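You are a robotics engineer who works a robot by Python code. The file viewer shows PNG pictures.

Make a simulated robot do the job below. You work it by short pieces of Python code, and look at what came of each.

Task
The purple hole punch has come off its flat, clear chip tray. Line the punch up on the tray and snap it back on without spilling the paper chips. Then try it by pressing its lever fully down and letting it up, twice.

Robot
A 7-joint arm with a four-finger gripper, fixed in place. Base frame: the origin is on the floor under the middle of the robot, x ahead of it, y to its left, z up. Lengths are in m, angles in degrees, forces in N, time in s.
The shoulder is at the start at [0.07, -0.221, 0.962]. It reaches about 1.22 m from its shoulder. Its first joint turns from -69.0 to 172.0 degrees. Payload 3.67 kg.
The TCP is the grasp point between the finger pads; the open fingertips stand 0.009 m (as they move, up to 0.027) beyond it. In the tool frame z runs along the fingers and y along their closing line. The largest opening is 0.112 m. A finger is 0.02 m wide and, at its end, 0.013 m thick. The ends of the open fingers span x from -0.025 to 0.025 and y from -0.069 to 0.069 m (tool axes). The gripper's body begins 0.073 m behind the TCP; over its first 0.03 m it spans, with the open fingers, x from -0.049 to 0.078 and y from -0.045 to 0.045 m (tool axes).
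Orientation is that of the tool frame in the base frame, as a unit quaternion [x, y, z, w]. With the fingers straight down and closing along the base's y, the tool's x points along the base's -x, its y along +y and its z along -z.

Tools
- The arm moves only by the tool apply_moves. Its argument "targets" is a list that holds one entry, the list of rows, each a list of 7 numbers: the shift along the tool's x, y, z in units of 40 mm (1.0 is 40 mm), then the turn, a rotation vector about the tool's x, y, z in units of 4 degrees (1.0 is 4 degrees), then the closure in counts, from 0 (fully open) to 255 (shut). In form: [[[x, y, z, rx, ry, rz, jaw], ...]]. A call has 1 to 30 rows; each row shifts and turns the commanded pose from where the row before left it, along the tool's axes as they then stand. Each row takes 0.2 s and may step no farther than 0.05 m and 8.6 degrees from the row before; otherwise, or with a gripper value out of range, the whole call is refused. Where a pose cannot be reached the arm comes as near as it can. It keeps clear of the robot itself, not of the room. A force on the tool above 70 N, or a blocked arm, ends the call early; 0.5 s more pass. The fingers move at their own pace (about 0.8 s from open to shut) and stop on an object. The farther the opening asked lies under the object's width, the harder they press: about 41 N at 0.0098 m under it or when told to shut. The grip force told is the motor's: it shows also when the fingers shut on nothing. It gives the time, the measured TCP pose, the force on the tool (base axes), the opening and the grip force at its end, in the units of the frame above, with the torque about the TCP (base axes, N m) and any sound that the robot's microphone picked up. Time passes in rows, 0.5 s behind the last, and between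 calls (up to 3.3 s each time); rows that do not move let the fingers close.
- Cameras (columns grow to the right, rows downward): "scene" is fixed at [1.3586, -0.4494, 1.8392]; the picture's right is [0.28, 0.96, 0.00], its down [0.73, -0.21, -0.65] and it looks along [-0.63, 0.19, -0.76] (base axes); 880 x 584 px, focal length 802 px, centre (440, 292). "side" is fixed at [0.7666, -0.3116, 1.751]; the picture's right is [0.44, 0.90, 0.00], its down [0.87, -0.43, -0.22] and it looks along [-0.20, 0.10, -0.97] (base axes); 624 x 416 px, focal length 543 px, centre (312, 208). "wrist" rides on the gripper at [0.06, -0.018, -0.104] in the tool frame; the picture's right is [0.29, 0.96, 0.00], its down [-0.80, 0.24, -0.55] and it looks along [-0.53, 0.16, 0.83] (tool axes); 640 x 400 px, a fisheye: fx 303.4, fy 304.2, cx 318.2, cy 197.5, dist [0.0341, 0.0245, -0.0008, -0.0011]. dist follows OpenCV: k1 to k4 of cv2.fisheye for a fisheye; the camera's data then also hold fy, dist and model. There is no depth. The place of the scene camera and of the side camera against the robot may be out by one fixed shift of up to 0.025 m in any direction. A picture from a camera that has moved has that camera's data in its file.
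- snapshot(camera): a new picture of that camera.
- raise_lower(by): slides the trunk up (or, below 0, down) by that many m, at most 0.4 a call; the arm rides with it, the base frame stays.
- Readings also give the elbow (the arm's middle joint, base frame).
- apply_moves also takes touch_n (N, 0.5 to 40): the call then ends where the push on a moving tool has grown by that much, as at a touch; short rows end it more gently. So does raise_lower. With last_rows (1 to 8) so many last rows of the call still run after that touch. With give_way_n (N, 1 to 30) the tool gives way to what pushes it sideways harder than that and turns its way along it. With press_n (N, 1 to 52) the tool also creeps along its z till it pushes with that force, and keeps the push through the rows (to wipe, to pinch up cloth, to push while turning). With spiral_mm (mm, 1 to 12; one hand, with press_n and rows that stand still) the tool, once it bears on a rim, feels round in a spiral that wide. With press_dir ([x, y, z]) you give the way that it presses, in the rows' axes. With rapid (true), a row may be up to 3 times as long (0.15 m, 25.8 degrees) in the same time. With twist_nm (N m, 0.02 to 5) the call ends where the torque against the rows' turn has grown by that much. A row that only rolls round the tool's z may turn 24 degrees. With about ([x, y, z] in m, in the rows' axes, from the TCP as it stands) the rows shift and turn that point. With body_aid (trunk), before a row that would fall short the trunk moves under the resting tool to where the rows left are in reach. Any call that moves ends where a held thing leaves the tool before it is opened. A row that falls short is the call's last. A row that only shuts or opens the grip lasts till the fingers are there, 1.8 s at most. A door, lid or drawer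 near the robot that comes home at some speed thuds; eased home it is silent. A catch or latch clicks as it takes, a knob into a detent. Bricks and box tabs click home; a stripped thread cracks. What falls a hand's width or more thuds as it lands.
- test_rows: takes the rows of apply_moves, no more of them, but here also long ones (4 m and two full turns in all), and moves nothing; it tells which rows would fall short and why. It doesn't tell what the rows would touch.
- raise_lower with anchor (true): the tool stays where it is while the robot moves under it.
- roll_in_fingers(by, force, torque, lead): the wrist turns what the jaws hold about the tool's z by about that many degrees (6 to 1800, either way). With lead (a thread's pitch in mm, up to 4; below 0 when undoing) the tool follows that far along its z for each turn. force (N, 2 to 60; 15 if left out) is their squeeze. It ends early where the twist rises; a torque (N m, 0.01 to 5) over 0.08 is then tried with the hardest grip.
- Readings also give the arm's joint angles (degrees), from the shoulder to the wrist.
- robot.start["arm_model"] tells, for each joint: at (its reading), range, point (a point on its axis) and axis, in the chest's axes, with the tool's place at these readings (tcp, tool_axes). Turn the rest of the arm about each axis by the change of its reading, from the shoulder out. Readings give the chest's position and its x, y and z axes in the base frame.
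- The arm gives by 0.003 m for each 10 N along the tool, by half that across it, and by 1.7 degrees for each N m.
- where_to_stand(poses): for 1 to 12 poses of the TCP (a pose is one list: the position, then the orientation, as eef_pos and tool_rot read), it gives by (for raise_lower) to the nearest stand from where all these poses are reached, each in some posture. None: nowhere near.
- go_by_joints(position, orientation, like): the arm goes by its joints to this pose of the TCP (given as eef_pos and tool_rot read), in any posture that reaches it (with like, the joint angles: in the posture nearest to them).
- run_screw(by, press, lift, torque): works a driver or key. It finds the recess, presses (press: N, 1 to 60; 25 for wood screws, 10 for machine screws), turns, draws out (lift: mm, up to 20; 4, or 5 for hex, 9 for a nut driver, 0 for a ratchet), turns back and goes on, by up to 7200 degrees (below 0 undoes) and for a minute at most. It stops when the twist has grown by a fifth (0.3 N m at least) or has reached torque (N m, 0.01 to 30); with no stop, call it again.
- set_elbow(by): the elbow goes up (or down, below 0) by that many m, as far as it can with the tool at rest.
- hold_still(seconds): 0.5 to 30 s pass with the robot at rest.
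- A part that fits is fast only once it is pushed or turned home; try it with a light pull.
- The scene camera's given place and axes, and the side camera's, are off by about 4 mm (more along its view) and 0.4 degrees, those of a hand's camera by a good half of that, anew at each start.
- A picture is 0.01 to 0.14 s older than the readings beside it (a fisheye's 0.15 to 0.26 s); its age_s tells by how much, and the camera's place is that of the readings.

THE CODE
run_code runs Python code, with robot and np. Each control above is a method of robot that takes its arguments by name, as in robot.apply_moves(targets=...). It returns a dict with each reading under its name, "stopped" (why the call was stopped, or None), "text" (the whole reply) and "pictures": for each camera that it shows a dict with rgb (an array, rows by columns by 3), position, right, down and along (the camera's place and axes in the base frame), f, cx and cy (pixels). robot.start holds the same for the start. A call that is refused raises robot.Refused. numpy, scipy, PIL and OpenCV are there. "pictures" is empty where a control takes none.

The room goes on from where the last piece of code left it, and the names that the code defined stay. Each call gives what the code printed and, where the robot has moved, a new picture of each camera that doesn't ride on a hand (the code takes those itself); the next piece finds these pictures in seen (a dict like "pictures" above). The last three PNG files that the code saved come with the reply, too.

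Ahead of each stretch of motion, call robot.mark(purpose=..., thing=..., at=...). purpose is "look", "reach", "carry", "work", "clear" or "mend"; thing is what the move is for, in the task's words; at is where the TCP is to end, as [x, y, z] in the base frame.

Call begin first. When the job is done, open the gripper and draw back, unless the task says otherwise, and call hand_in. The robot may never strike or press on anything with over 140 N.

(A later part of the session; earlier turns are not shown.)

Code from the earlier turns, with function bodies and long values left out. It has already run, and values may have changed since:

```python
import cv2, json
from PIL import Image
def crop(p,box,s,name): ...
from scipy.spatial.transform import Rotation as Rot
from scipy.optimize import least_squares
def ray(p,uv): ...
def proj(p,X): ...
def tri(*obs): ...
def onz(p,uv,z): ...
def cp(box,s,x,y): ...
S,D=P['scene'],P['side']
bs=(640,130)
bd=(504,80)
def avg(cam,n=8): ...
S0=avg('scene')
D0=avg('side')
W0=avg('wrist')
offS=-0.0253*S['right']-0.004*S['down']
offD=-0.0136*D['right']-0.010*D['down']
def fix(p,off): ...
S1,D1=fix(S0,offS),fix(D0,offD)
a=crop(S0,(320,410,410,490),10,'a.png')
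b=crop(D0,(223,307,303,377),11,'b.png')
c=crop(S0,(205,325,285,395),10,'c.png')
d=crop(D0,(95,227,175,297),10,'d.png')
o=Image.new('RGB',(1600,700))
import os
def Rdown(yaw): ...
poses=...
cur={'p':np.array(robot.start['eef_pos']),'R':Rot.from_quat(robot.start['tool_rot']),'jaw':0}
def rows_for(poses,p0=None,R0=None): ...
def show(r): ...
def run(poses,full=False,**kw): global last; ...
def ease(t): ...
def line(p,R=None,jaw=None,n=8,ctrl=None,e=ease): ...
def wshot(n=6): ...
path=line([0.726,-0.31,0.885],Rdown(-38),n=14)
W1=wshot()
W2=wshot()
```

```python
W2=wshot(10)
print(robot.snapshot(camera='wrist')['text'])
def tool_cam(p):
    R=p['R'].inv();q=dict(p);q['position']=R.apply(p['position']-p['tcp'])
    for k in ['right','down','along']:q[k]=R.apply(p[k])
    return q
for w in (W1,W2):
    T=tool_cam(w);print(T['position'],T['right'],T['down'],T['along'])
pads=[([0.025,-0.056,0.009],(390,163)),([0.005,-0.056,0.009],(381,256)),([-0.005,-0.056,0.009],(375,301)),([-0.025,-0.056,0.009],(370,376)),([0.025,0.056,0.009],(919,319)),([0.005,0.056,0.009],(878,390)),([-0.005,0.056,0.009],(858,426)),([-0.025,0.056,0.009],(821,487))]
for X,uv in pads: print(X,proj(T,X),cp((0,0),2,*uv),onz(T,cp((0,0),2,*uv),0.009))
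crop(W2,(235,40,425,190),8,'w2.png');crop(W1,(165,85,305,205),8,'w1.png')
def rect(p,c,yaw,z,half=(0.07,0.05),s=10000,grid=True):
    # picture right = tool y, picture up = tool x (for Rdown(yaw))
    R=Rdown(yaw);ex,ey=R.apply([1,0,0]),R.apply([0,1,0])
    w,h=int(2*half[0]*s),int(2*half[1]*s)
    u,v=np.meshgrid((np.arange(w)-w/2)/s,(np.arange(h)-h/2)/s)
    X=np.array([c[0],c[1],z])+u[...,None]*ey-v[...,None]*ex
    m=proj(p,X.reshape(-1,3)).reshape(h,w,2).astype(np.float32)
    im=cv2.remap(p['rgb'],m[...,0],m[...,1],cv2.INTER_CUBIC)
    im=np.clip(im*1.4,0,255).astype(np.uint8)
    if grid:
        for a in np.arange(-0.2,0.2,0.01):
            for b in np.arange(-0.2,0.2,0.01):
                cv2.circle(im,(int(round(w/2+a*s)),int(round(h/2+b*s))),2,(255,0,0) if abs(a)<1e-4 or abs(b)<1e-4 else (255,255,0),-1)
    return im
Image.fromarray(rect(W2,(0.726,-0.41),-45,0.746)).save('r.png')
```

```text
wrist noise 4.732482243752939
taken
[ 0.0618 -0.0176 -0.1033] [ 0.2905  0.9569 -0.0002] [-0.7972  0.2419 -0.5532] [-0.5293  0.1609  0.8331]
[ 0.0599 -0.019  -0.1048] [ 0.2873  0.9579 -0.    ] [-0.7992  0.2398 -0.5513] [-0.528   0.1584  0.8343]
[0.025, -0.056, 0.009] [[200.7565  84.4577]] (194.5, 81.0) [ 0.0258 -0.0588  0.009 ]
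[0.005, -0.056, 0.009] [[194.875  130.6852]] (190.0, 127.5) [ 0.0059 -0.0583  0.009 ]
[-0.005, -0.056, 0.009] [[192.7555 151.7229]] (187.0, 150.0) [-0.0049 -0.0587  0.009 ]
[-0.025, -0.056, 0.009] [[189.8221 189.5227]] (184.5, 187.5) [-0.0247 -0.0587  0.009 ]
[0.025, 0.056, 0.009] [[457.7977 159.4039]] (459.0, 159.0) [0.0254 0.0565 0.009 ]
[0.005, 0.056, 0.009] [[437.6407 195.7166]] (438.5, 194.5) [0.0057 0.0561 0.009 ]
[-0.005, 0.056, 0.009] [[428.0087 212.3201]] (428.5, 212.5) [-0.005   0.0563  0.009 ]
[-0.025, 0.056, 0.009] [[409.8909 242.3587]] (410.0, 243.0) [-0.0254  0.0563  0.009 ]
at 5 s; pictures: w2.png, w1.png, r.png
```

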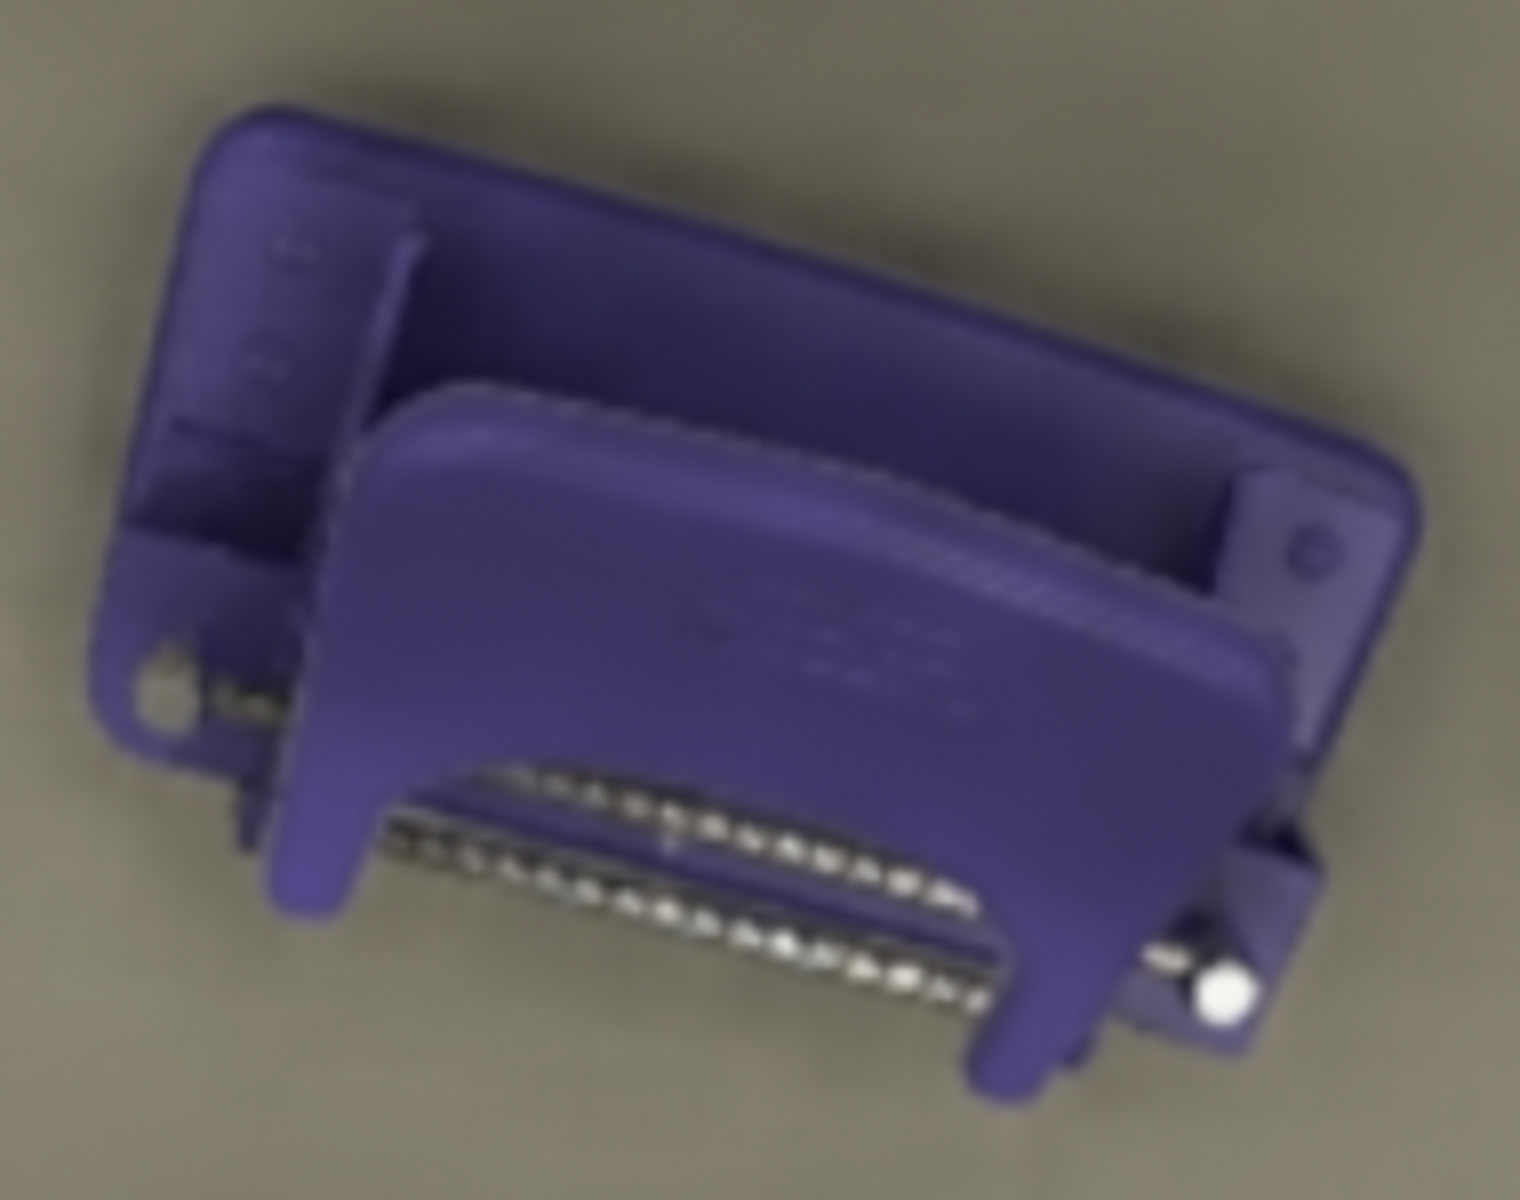

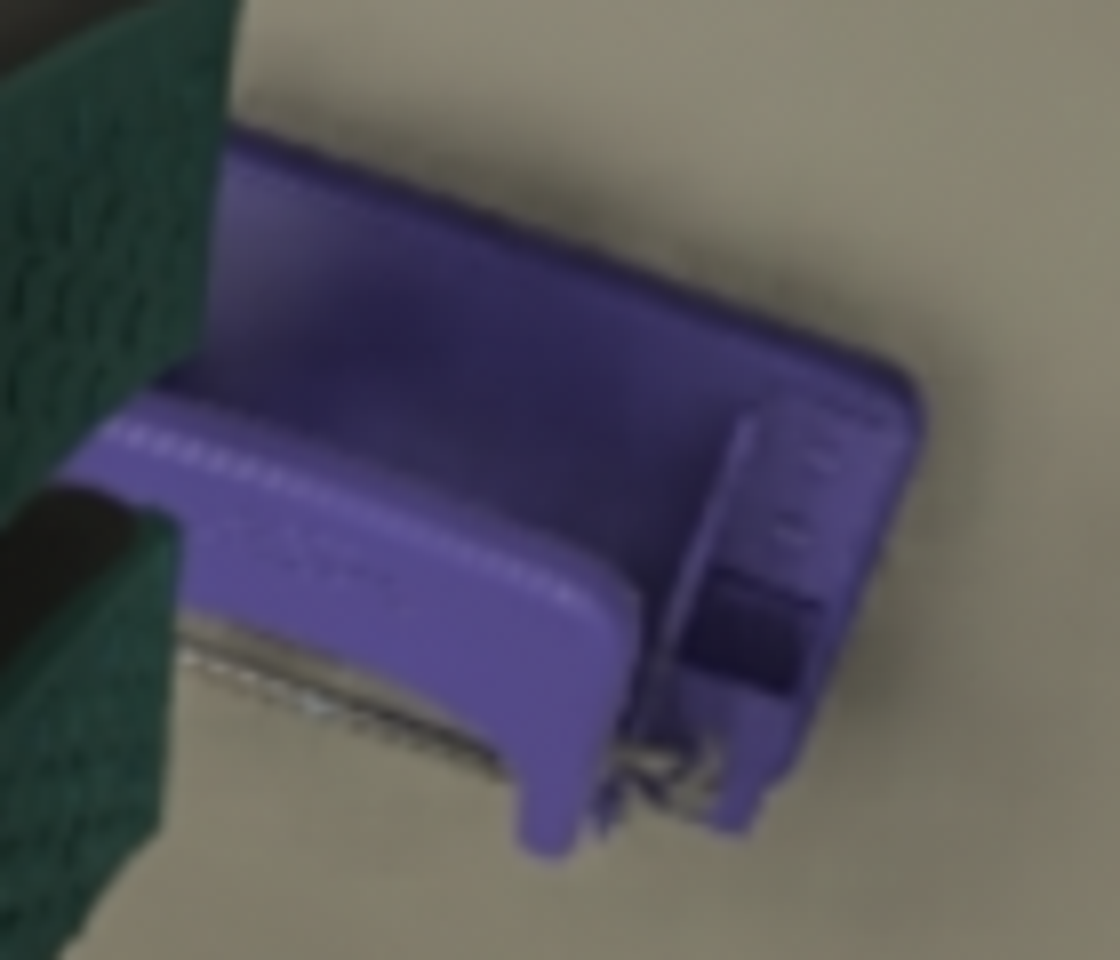

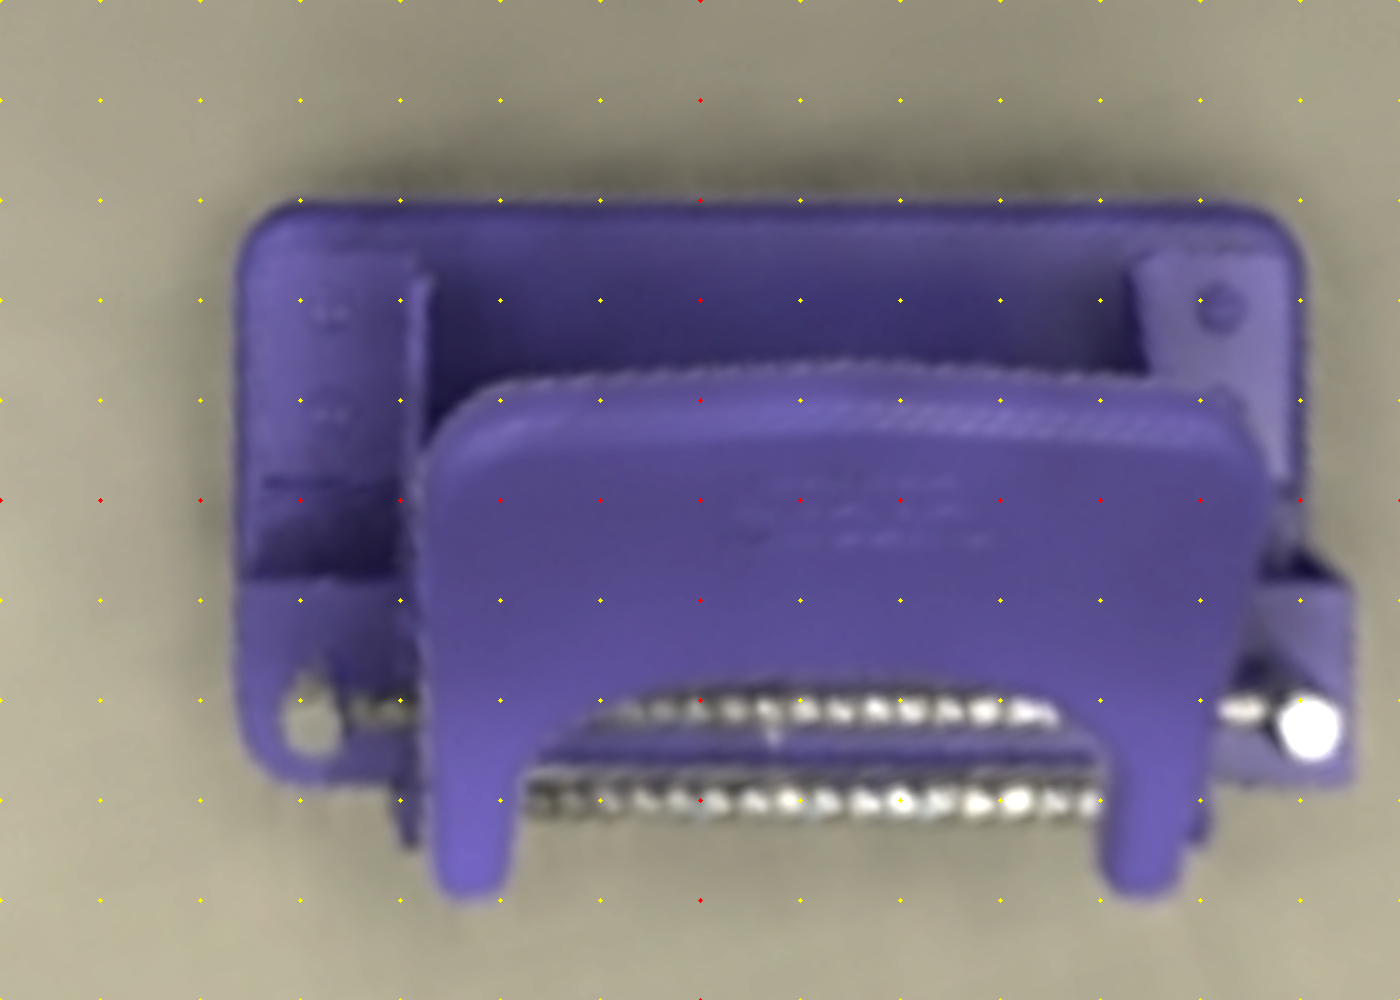

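```python
for i in range(3):
    q=robot.snapshot(camera='wrist')['pictures']['wrist'];print(q['position'],q['along'],q['rgb'].mean())
print(W2['position'],W2['tcp'])
b2=(235,40);b1=(165,85);bS=(320,410);bD=(223,307)
F={'rivR':[(W2,cp(b2,8,1314,551)),(W1,cp(b1,8,822,456)),(S1,cp(bS,10,724,463))],
'armR':[(W2,cp(b2,8,1008,1085)),(W1,cp(b1,8,548,845))],
'blockR_rear_outer':[(W2,cp(b2,8,1326,872)),(W1,cp(b1,8,795,698)),(S1,cp(bS,10,690,548))],
'blockR_front_outer':[(W2,cp(b2,8,1245,1060)),(W1,cp(b1,8,748,836)),(S1,cp(bS,10,620,645))],
'ballR':[(W2,cp(b2,8,1224,994)),(S1,cp(bS,10,608,538))],
'ballL':[(W2,cp(b2,8,167,700)),(S1,cp(bS,10,153,305))],
'mark':[(W2,cp(b2,8,670,845)),(S1,cp(bS,10,360,548))]}
for k,v in F.items():
    print(k,tri(*v[:2]), tri(v[0],v[2]) if len(v)>2 else '')
ims=[rect(S1,(0.726,-0.41),-45,0.746,s=6000),rect(D1,(0.726,-0.41),-45,0.746,s=6000),rect(S1,(0.492,-0.561),1.5,0.746,s=6000),rect(D1,(0.492,-0.561),1.5,0.746,s=6000)]
Image.fromarray(np.vstack([np.hstack(ims[:2]),np.hstack(ims[2:])])).save('r.png')
S2=avg('scene');D2=avg('side')
a=crop(S2,(285,370,425,495),8,'a.png');b=crop(D2,(240,305,320,395),10,'b.png')
```

```text
[ 0.6719 -0.3806  0.9448] [ 0.4837 -0.261  -0.8354] 85.97200130208333
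[ 0.6719 -0.3806  0.9448] [ 0.4837 -0.261  -0.8354] 91.47291276041666
[ 0.6719 -0.3806  0.9448] [ 0.4837 -0.261  -0.8354] 84.7929921875
[ 0.6719 -0.3806  0.9448] [ 0.7275 -0.4095  0.8399]
rivR (array([ 0.743 , -0.3612,  0.7613]), [0.0001, 0.0001]) (array([ 0.7439, -0.3658,  0.7589]), [0.0048, 0.0048])
armR (array([ 0.7643, -0.4007,  0.7812]), [0.0002, 0.0002]) 
blockR_rear_outer (array([ 0.7619, -0.3713,  0.7748]), [0.0006, 0.0006]) (array([ 0.7638, -0.3757,  0.7718]), [0.0045, 0.0045])
blockR_front_outer (array([ 0.7745, -0.3833,  0.775 ]), [0.0004, 0.0004]) (array([ 0.7766, -0.3887,  0.7715]), [0.0053, 0.0053])
ballR (array([ 0.7644, -0.3874,  0.7815]), [0.0048, 0.0048]) 
ballL (array([ 0.7063, -0.4454,  0.7776]), [0.0037, 0.0037]) 
mark (array([ 0.7429, -0.4231,  0.757 ]), [0.0038, 0.0038]) 
scene noise 0.7142801238173809
side noise 0.7338883028527496
at 5 s; pictures: r.png, a.png, b.png
```

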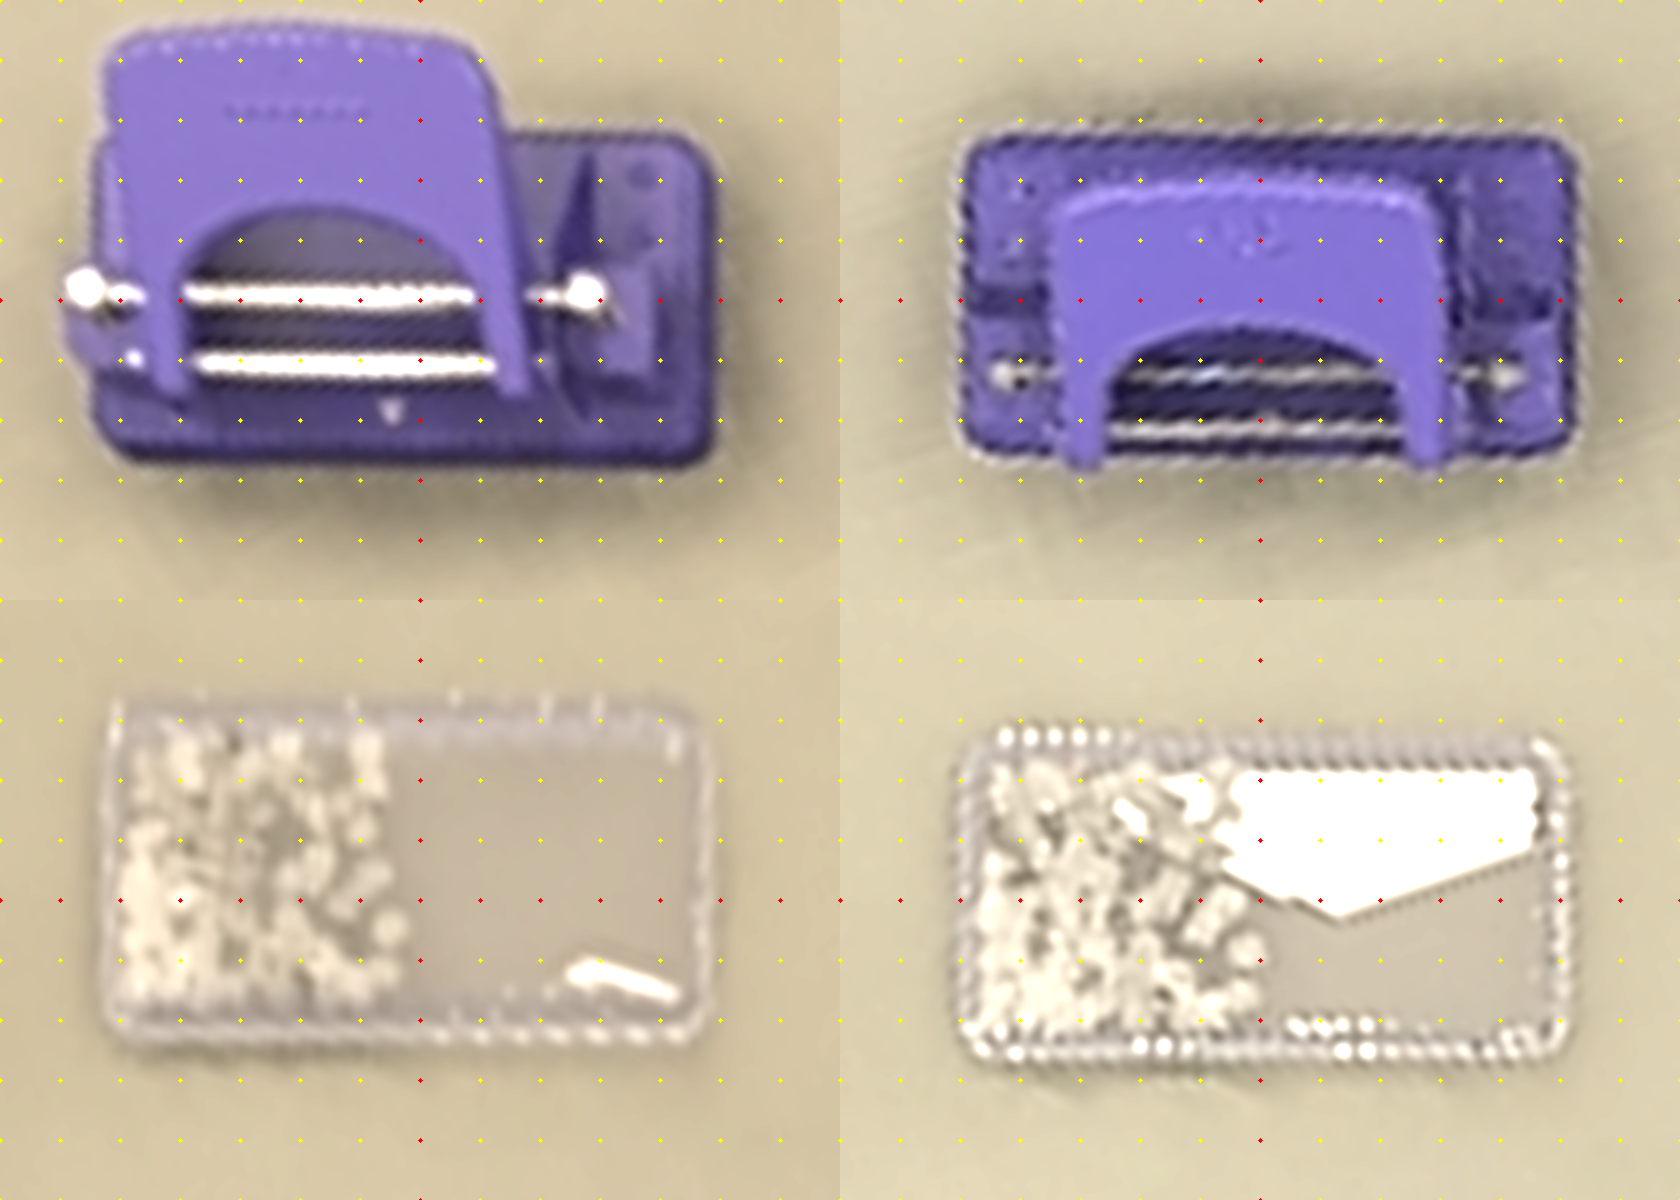

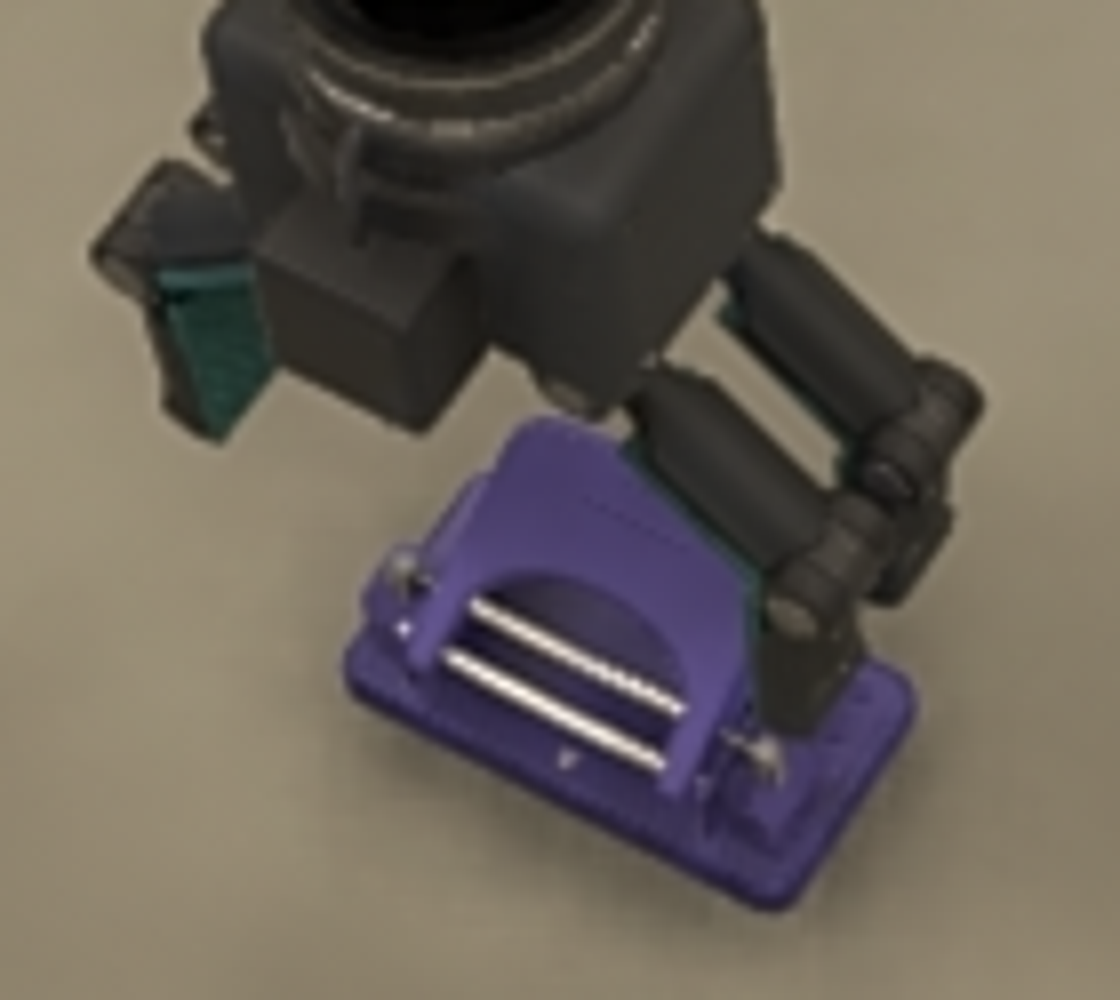

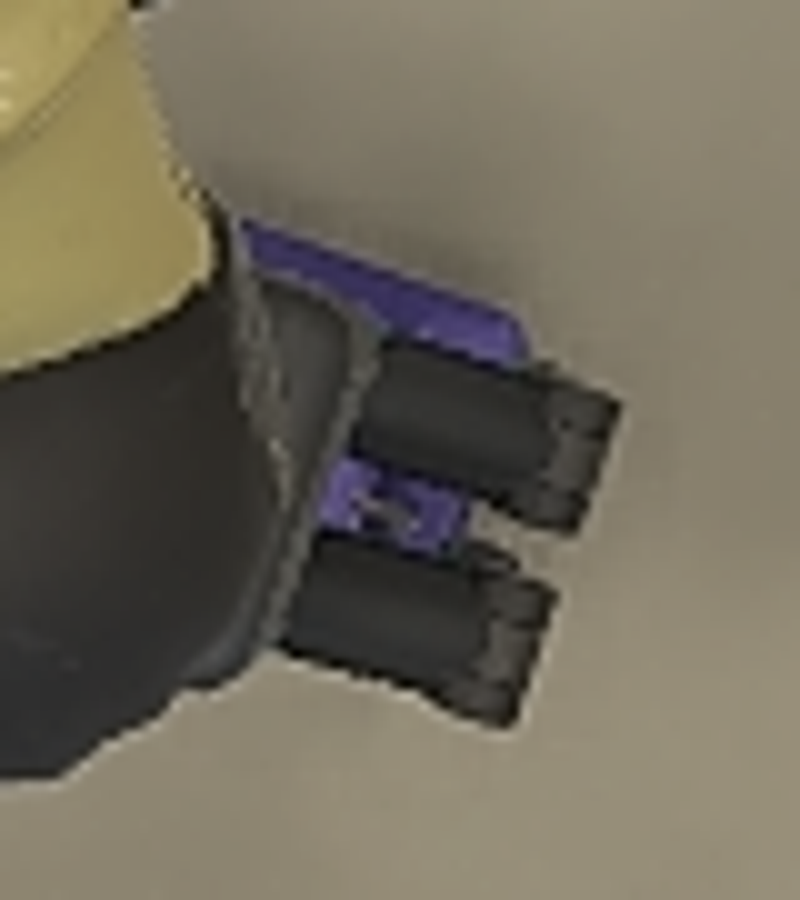

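```python
def onplane(p,uv,ax,val):
    o,d=ray(p,uv);return o+d*(val-o[ax])/d[ax]
Ts=[tool_cam(w) for w in (W1,W2)];W0['tcp']=np.array(robot.start['eef_pos']);W0['R']=Rot.from_quat([0,1,0,0]);Ts.append(tool_cam(W0))
Rc=Rot.from_matrix([np.stack([t['right'],t['down'],t['along']],1) for t in Ts]).mean();pc_nom=np.array([0.06,-0.018,-0.104])
print(Rc.as_matrix().T)
def mk(pos,R,src):
    q=dict(src);M=R.as_matrix();q['position']=np.array(pos);q['right'],q['down'],q['along']=M.T;return q
def res(x):
    c=mk(pc_nom+x[:3],Rot.from_rotvec(x[3:6])*Rc,W2)
    return np.concatenate([(proj(c,np.array(X)+[0,np.sign(X[1])*x[6],0])[0]-cp((0,0),2,*uv))/0.7 for X,uv in pads]+[x[:3]/0.003,x[3:6]/0.004,[x[6]/0.0005]])
f=least_squares(res,np.zeros(7));print(f.x,f.fun)
calib=f.x.copy();TC=mk(pc_nom+calib[:3],Rot.from_rotvec(calib[3:6])*Rc,W2)
for n,uv in [('distal top',(258,243)),('prox low',(226,255)),('prox up',(323,410)),('knuckle',(172,228)),('pivot',(343,543)),('R distal top',(1030,455)),('R prox low',(1045,472)),('R knuckle',(1082,471)),('R pivot',(1017,652))]:
    print(n,onplane(TC,cp((0,0),2,*uv),0,0.025),onplane(TC,cp((0,0),2,*uv),0,0.03))
def wfix(w):
    Rw=Rot.from_matrix(np.stack([w['right'],w['down'],w['along']],1));Rt=Rw*Rc.inv();pt=w['position']-Rt.apply(pc_nom)
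    q=mk(pt+Rt.apply(pc_nom+calib[:3]),Rt*Rot.from_rotvec(calib[3:6])*Rc,w);q['tcp2']=pt;q['R2']=Rt;return q
V1,V2=wfix(W1),wfix(W2)
print(V1['tcp2'],V2['tcp2'])
R45=Rdown(-45)
for n,a,b in [('riv',(1314,551),(822,456)),('levR',(1240,670),(572,598)),('text',(715,622),(240,535)),('blk',(1326,872),(795,698)),('arm',(1008,1085),(548,845))]:
    X,e=tri((V2,cp(b2,8,*a)),(V1,cp(b1,8,*b)));print(n,X,e,R45.inv().apply(X-[0.7299,-0.4043,0.762]))
```

```text
[[ 0.2889  0.9574 -0.0004]
 [-0.7978  0.2405 -0.5528]
 [-0.5292  0.16    0.8333]]
[-0.0013  0.0004  0.0014  0.0011 -0.0006 -0.001   0.0004] [ 0.7309 -0.2406 -1.0512  0.7413  0.3568 -0.7522  0.105   0.6701  0.0877 -0.8237 -0.1827  1.2399 -0.0097 -0.3771 -0.093  -0.4321 -0.4216  0.1268
  0.4554  0.2846 -0.1399 -0.2577  0.8369]
distal top [ 0.025  -0.0576 -0.0366] [ 0.03   -0.0517 -0.0464]
prox low [ 0.025  -0.0592 -0.0416] [ 0.03   -0.0531 -0.0506]
prox up [ 0.025  -0.0353 -0.0639] [ 0.03   -0.0327 -0.0696]
knuckle [ 0.025  -0.0705 -0.0379] [ 0.03   -0.0626 -0.0475]
pivot [ 0.025  -0.0284 -0.0767] [ 0.03   -0.0268 -0.0806]
R distal top [ 0.025   0.0572 -0.038 ] [ 0.03    0.0461 -0.0476]
R prox low [ 0.025  0.058 -0.042] [ 0.03    0.0468 -0.051 ]
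R knuckle [ 0.025   0.0709 -0.0381] [ 0.03    0.0578 -0.0477]
R pivot [ 0.025   0.0296 -0.0764] [ 0.03    0.0226 -0.0803]
[ 0.726  -0.3108  0.8847] [ 0.7266 -0.4103  0.8406]
riv [ 0.7443 -0.362   0.7597] [0.0, 0.0] [0.0197 0.0401 0.0023]
levR [ 0.7327 -0.3737  0.8036] [0.0004, 0.0004] [ 0.0197  0.0236 -0.0416]
text [ 0.7168 -0.4016  0.7987] [0.0004, 0.0004] [ 0.0112 -0.0074 -0.0367]
blk [ 0.7632 -0.3721  0.7732] [0.0004, 0.0004] [-0.0007  0.0463 -0.0112]
arm [ 0.7657 -0.4015  0.7796] [0.0001, 0.0001] [-0.0233  0.0273 -0.0176]
at 5 s; pictures: none, as the robot has not moved
```

```python
robot.mark(purpose='reach',thing='purple hole punch',at=[0.730,-0.4045,0.764])
r=run(line([0.7292,-0.4045,0.776],Rdown(-45),n=6,ctrl=[[0.7292,-0.4045,0.81]]))
V3=wfix(wshot(8));print(V3['tcp2'])
crop(V3,(130,40,530,330),4,'w.png')
Image.fromarray(rect(V3,V3['tcp2'],-45,0.753,half=(0.075,0.05))).save('r.png')
S3=avg('scene');a=crop(S3,(295,385,435,510),8,'a.png')
```

```text
{'stopped': None, 't': 6.7, 'eef_pos': [0.7308, -0.4052, 0.7777], 'contact_force': [0.7, 0.3, 0.4], 'torque': [0.0, 0.02, -0.01], 'grip_width': 0.112, 'finger_force': 0.0}
 euler [-45.0283   0.1058   0.0439]
wrist noise 3.8632563500821244
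[ 0.7299 -0.4041  0.7775]
scene noise 0.7146580486082967
at 7 s; pictures: scene, side, w.png, r.png, a.png
```

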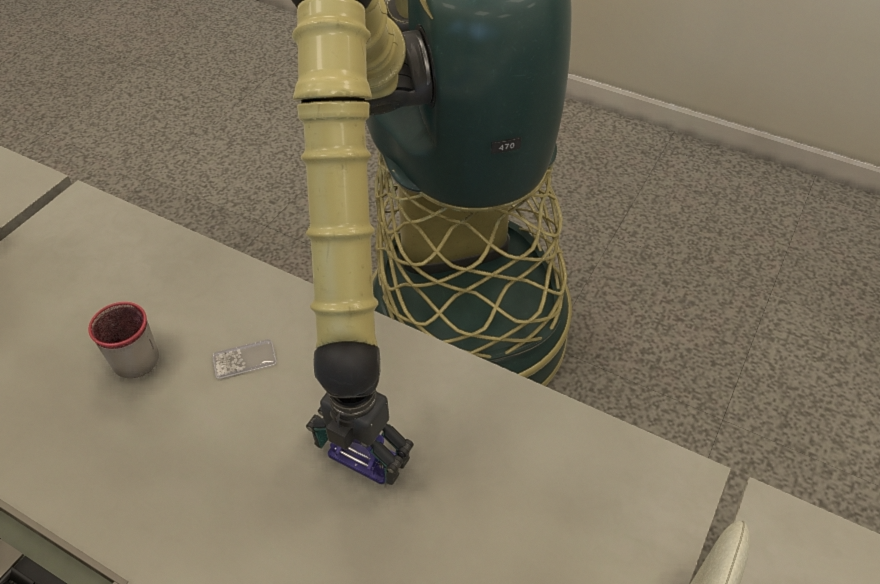

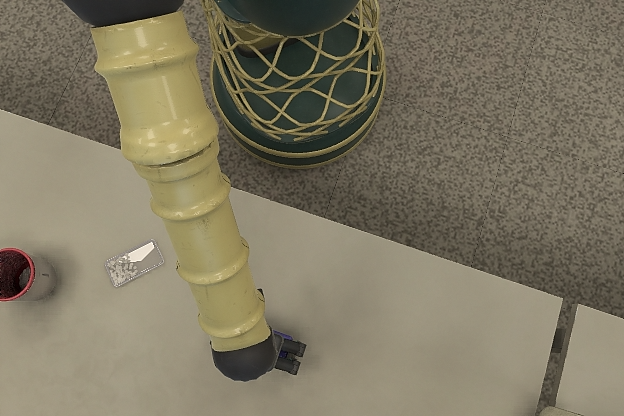

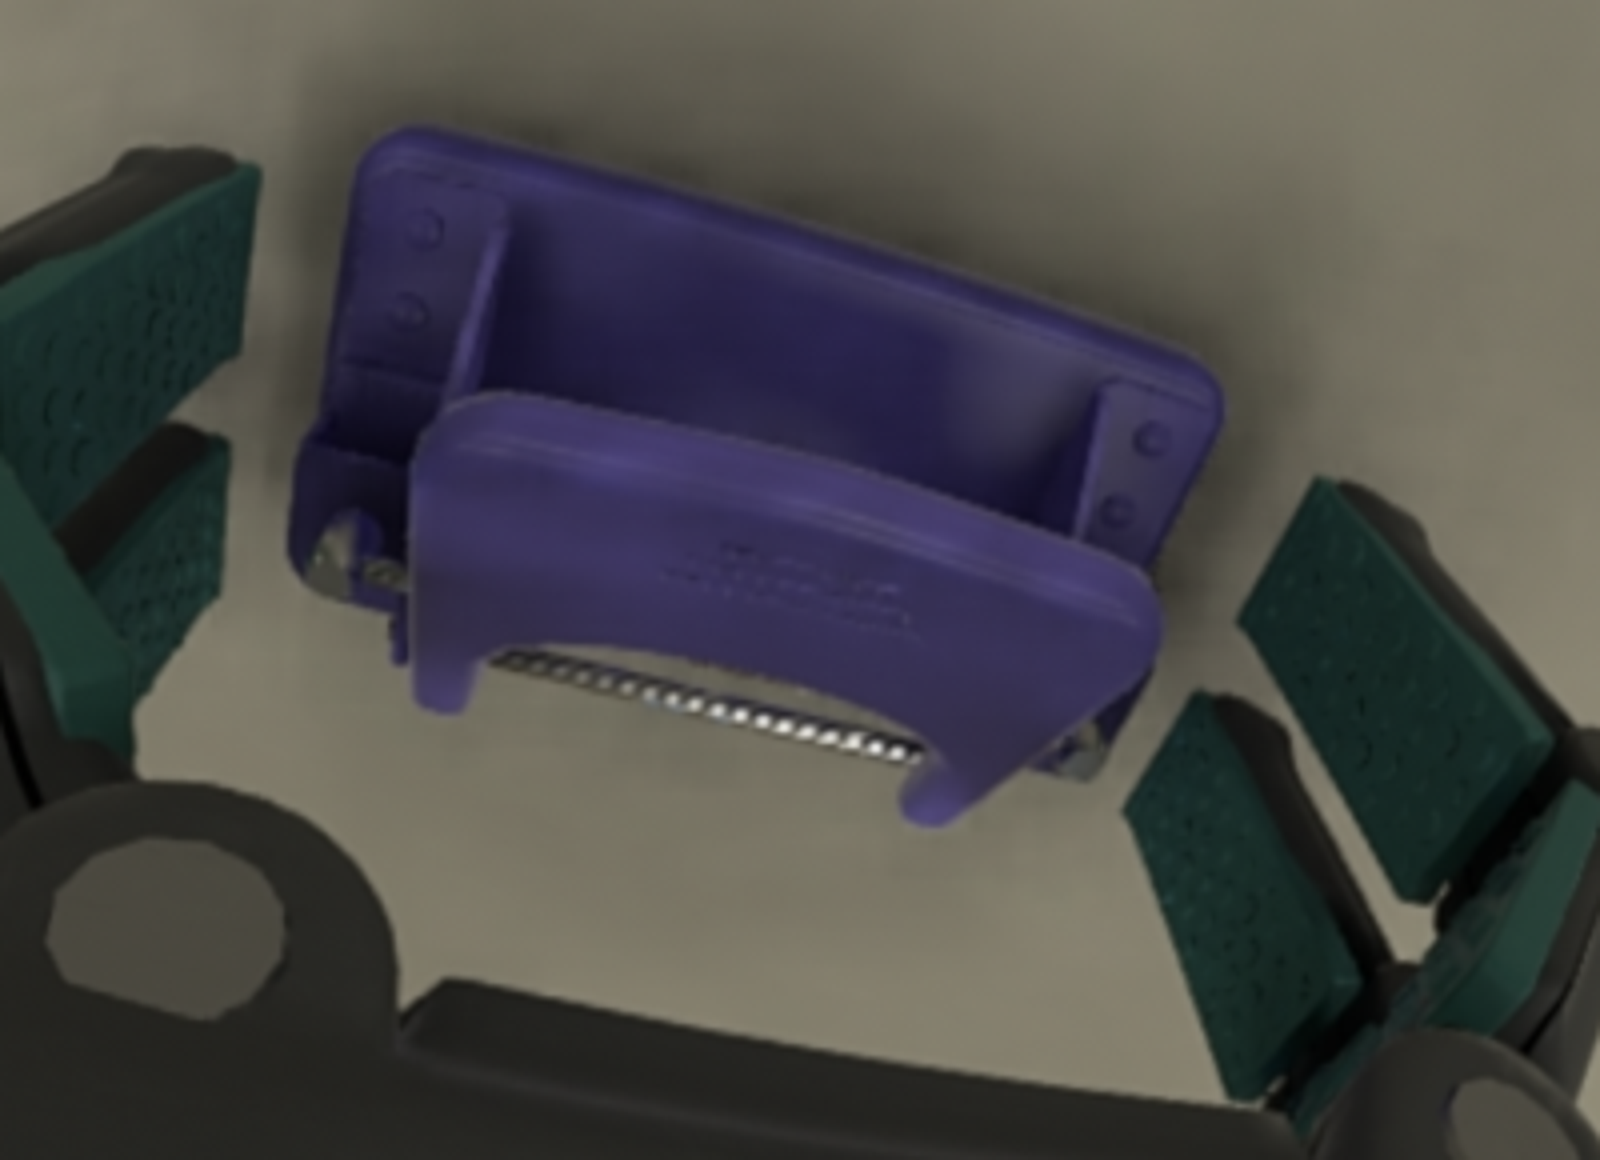

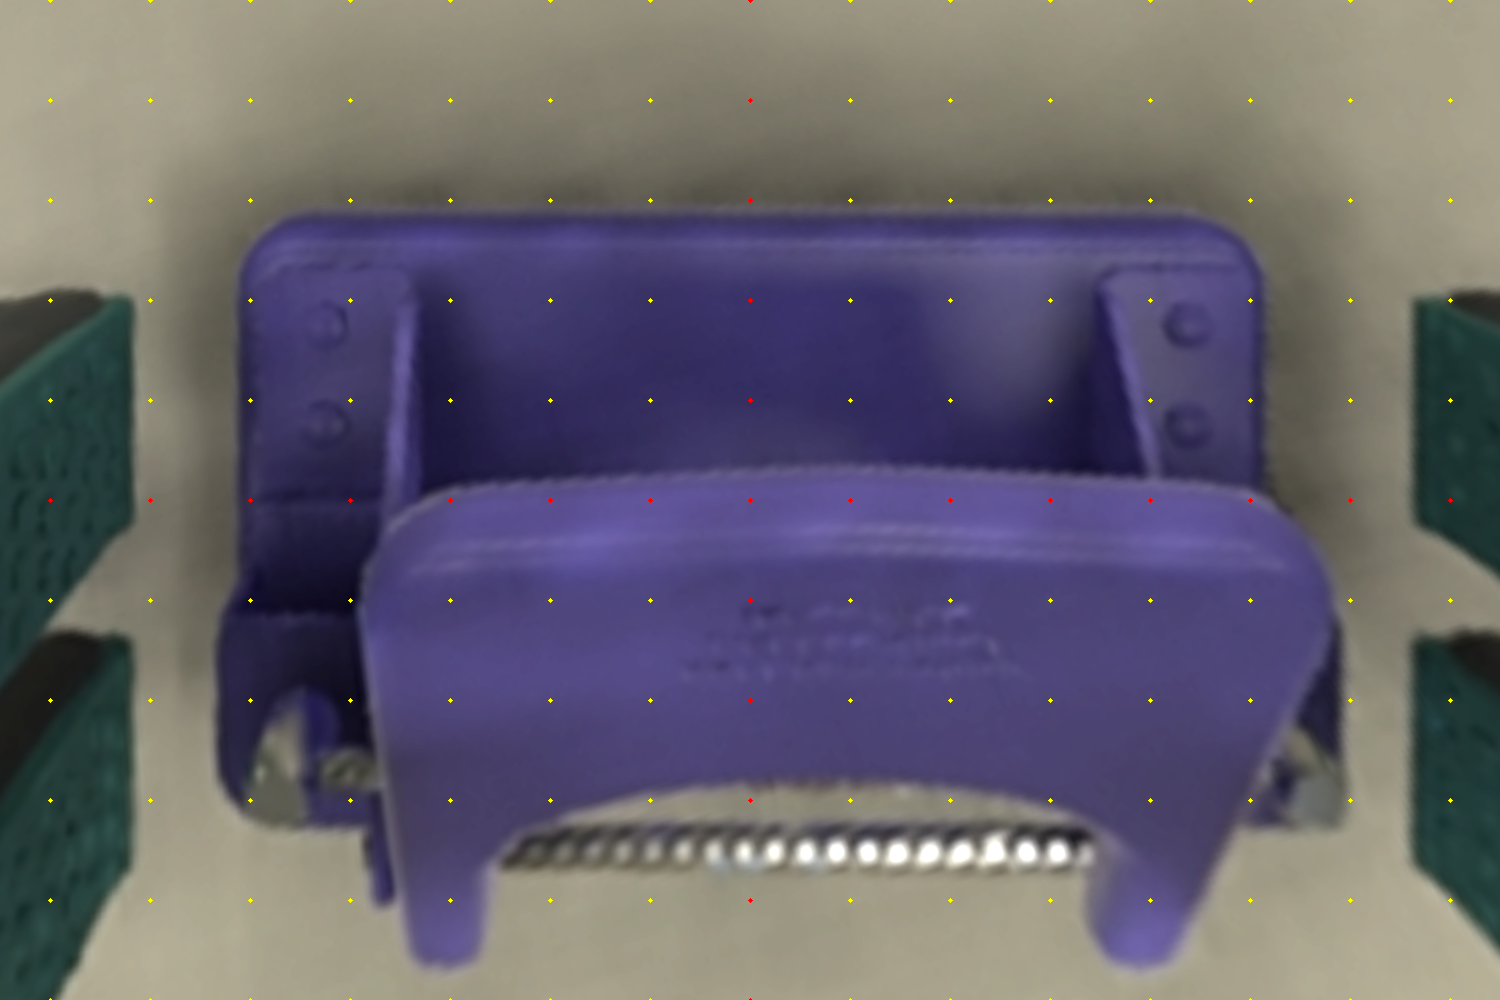

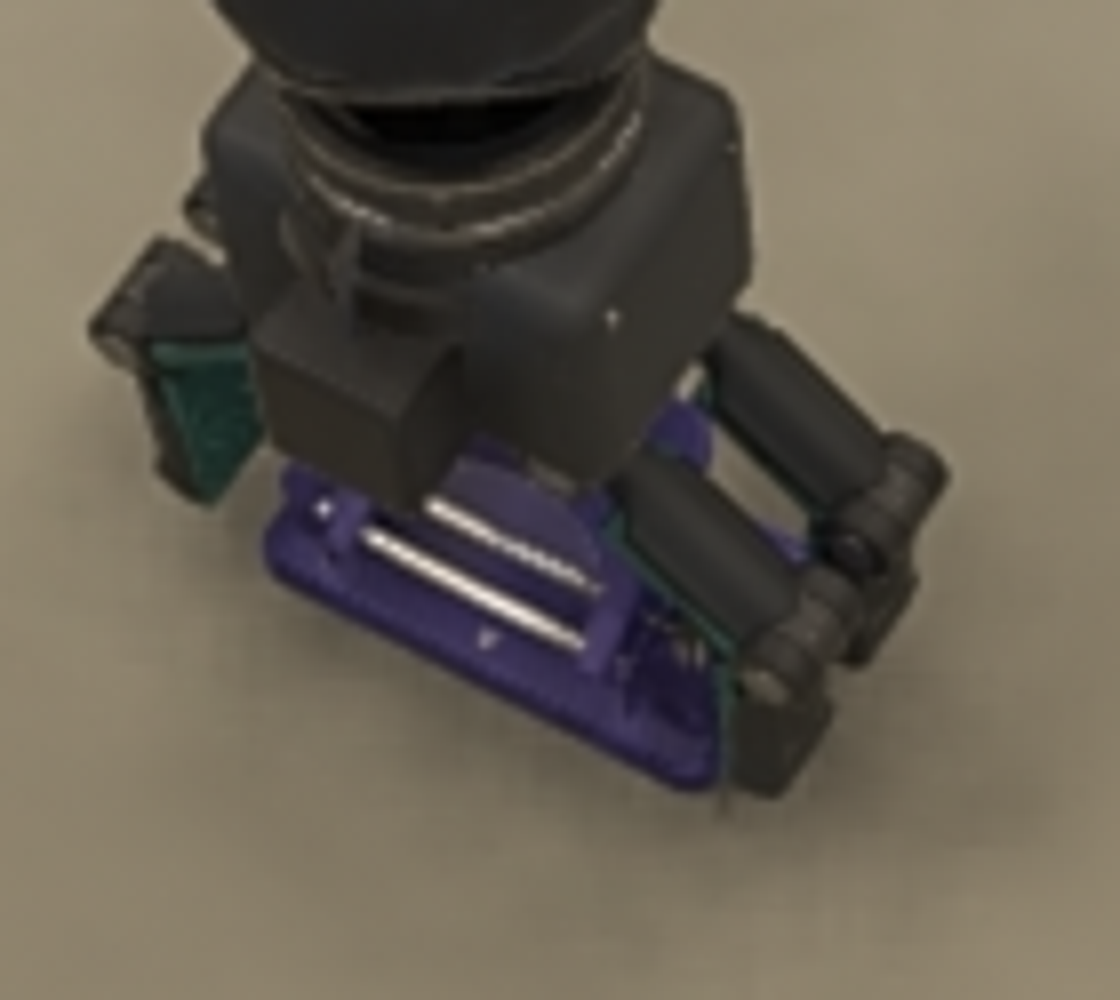

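```python
b3=(130,40)
C0=np.array([0.7299,-0.4041,0.0])
def loc(X): v=R45.inv().apply(X-C0);return v*[1,1,-1]
for n,obs in [('rivR',[(V2,cp(b2,8,1314,551)),(V1,cp(b1,8,822,456)),(V3,cp(b3,4,1153,440))]),('rivL',[(V2,cp(b2,8,296,246)),(V3,cp(b3,4,425,230))]),('rivR2',[(V1,cp(b1,8,790,530)),(V3,cp(b3,4,1118,513))]),('arm',[(V2,cp(b2,8,1008,1085)),(V1,cp(b1,8,548,845)),(V3,cp(b3,4,932,815))])]:
    X,e=tri(*obs);print(n,loc(X),e)
def purple(im):
    im=im.astype(float);return im[...,2]-im[...,1]
def edges(p,c,yaw,z,spec,s=10000,half=(0.075,0.05)):
    im=rect(p,c,yaw,z,half=half,s=s,grid=False);g=purple(im);h,w=g.shape;out=[]
    for ax,at,lo,hi in spec:
        if ax=='x':
            u=int(w/2+at*s);pr=g[:,u-30:u+30].mean(1);co=-(np.arange(h)-h/2)/s
        else:
            v=int(h/2-at*s);pr=g[v-30:v+30].mean(0);co=(np.arange(w)-w/2)/s
        m=(co>lo)&(co<hi);pr=pr[m];co=co[m];d=np.abs(np.gradient(cv2.GaussianBlur(pr[:,None],(1,0),0,sigmaY=3)[:,0]));out.append(round(float(co[d.argmax()]),4))
    return out
sp=[('x',-0.035,0.022,0.04),('x',0.0,0.022,0.04),('x',0.035,0.022,0.04),('y',0.015,-0.057,-0.046),('y',0.015,0.046,0.058)]
for z in (0.745,0.748,0.751,0.754):
    print(z,[edges(v,C0,-45,z,sp) for v in (V1,V2,V3)])
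```

```text
rivR [0.0199 0.0399 0.7606] [0.0003, 0.0001, 0.0003]
rivL [ 0.0176 -0.0426  0.7528] [0.0003, 0.0003]
rivR2 [0.0111 0.0396 0.7616] [0.0003, 0.0003]
arm [-0.023   0.0273  0.7799] [0.0004, 0.0002, 0.0005]
0.745 [[0.0252, 0.0256, 0.0253, -0.0503, 0.0499], [0.0271, 0.0272, 0.0272, -0.0533, 0.0536], [0.0268, 0.0266, 0.0264, -0.0534, 0.0557]]
0.748 [[0.039, 0.0267, 0.0265, -0.0498, 0.0497], [0.0276, 0.0277, 0.0277, -0.0529, 0.0524], [0.0276, 0.0273, 0.0272, -0.0525, 0.0541]]
0.751 [[0.0293, 0.028, 0.0278, -0.0487, 0.0495], [0.028, 0.0281, 0.0281, -0.0524, 0.0513], [0.0283, 0.028, 0.0279, -0.0517, 0.0525]]
0.754 [[0.0305, 0.0292, 0.029, -0.0515, 0.0493], [0.0285, 0.0286, 0.0286, -0.052, 0.0501], [0.029, 0.0287, 0.0287, -0.0509, 0.0509]]
at 7 s; pictures: none, as the robot has not moved
```

```python
p=cur['p']+R45.apply([0.001,0,0])
poses=[(p+[0,0,-d],cur['R'],0) for d in (0.004,0.008,0.011,0.013,0.0145,0.016,0.017,0.018,0.019,0.020,0.021,0.022,0.023,0.024)]
r=run(poses,touch_n=3)
V4=wfix(wshot(6));print(V4['tcp2'])
crop(V4,(130,40,530,330),4,'w.png')
for z in (0.748,0.751,0.754):print(z,edges(V4,V4['tcp2'],-45,z,sp))
```

```text
t: 9.2
eef_pos: [0.7299, -0.4047, 0.7592]
tool_rot: [0.383, 0.924, 0.001, -0.001]
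contact_force: [-1.4, -0.2, 2.1]
torque: [-0.01, -0.04, 0.05]
grip_width: 0.112
finger_force: 0.8
joint angles: [141.5, 11.1, -11.0, 102.3, -2.6, -38.0, 31.6]
elbow: [0.4127, -0.3318, 1.3381]
joints allow a turn about the tool's z of: [180.0, -250.0]
trunk travel left (down, up): [-0.41, 0.43]
chest position: [-0.0007, -0.001, 0.9613]
chest axes: [[1.0, 0.0, -0.0001], [0.0, 1.0, 0.0003], [0.0001, -0.0003, 1.0]]
stopped in row 10: the force on the tool changed by as much as was asked; the commanded pose now lies on the row's line, as far along as the tool got
wrist noise 3.756158929107376
[ 0.7293 -0.4042  0.7592]
0.748 [0.0276, 0.0278, 0.0276, -0.0516, 0.0564]
0.751 [0.0284, 0.0286, 0.0284, -0.0507, 0.0545]
0.754 [0.0292, 0.0294, 0.0289, -0.0498, 0.0525]
at 9 s; pictures: scene, side, w.png
```

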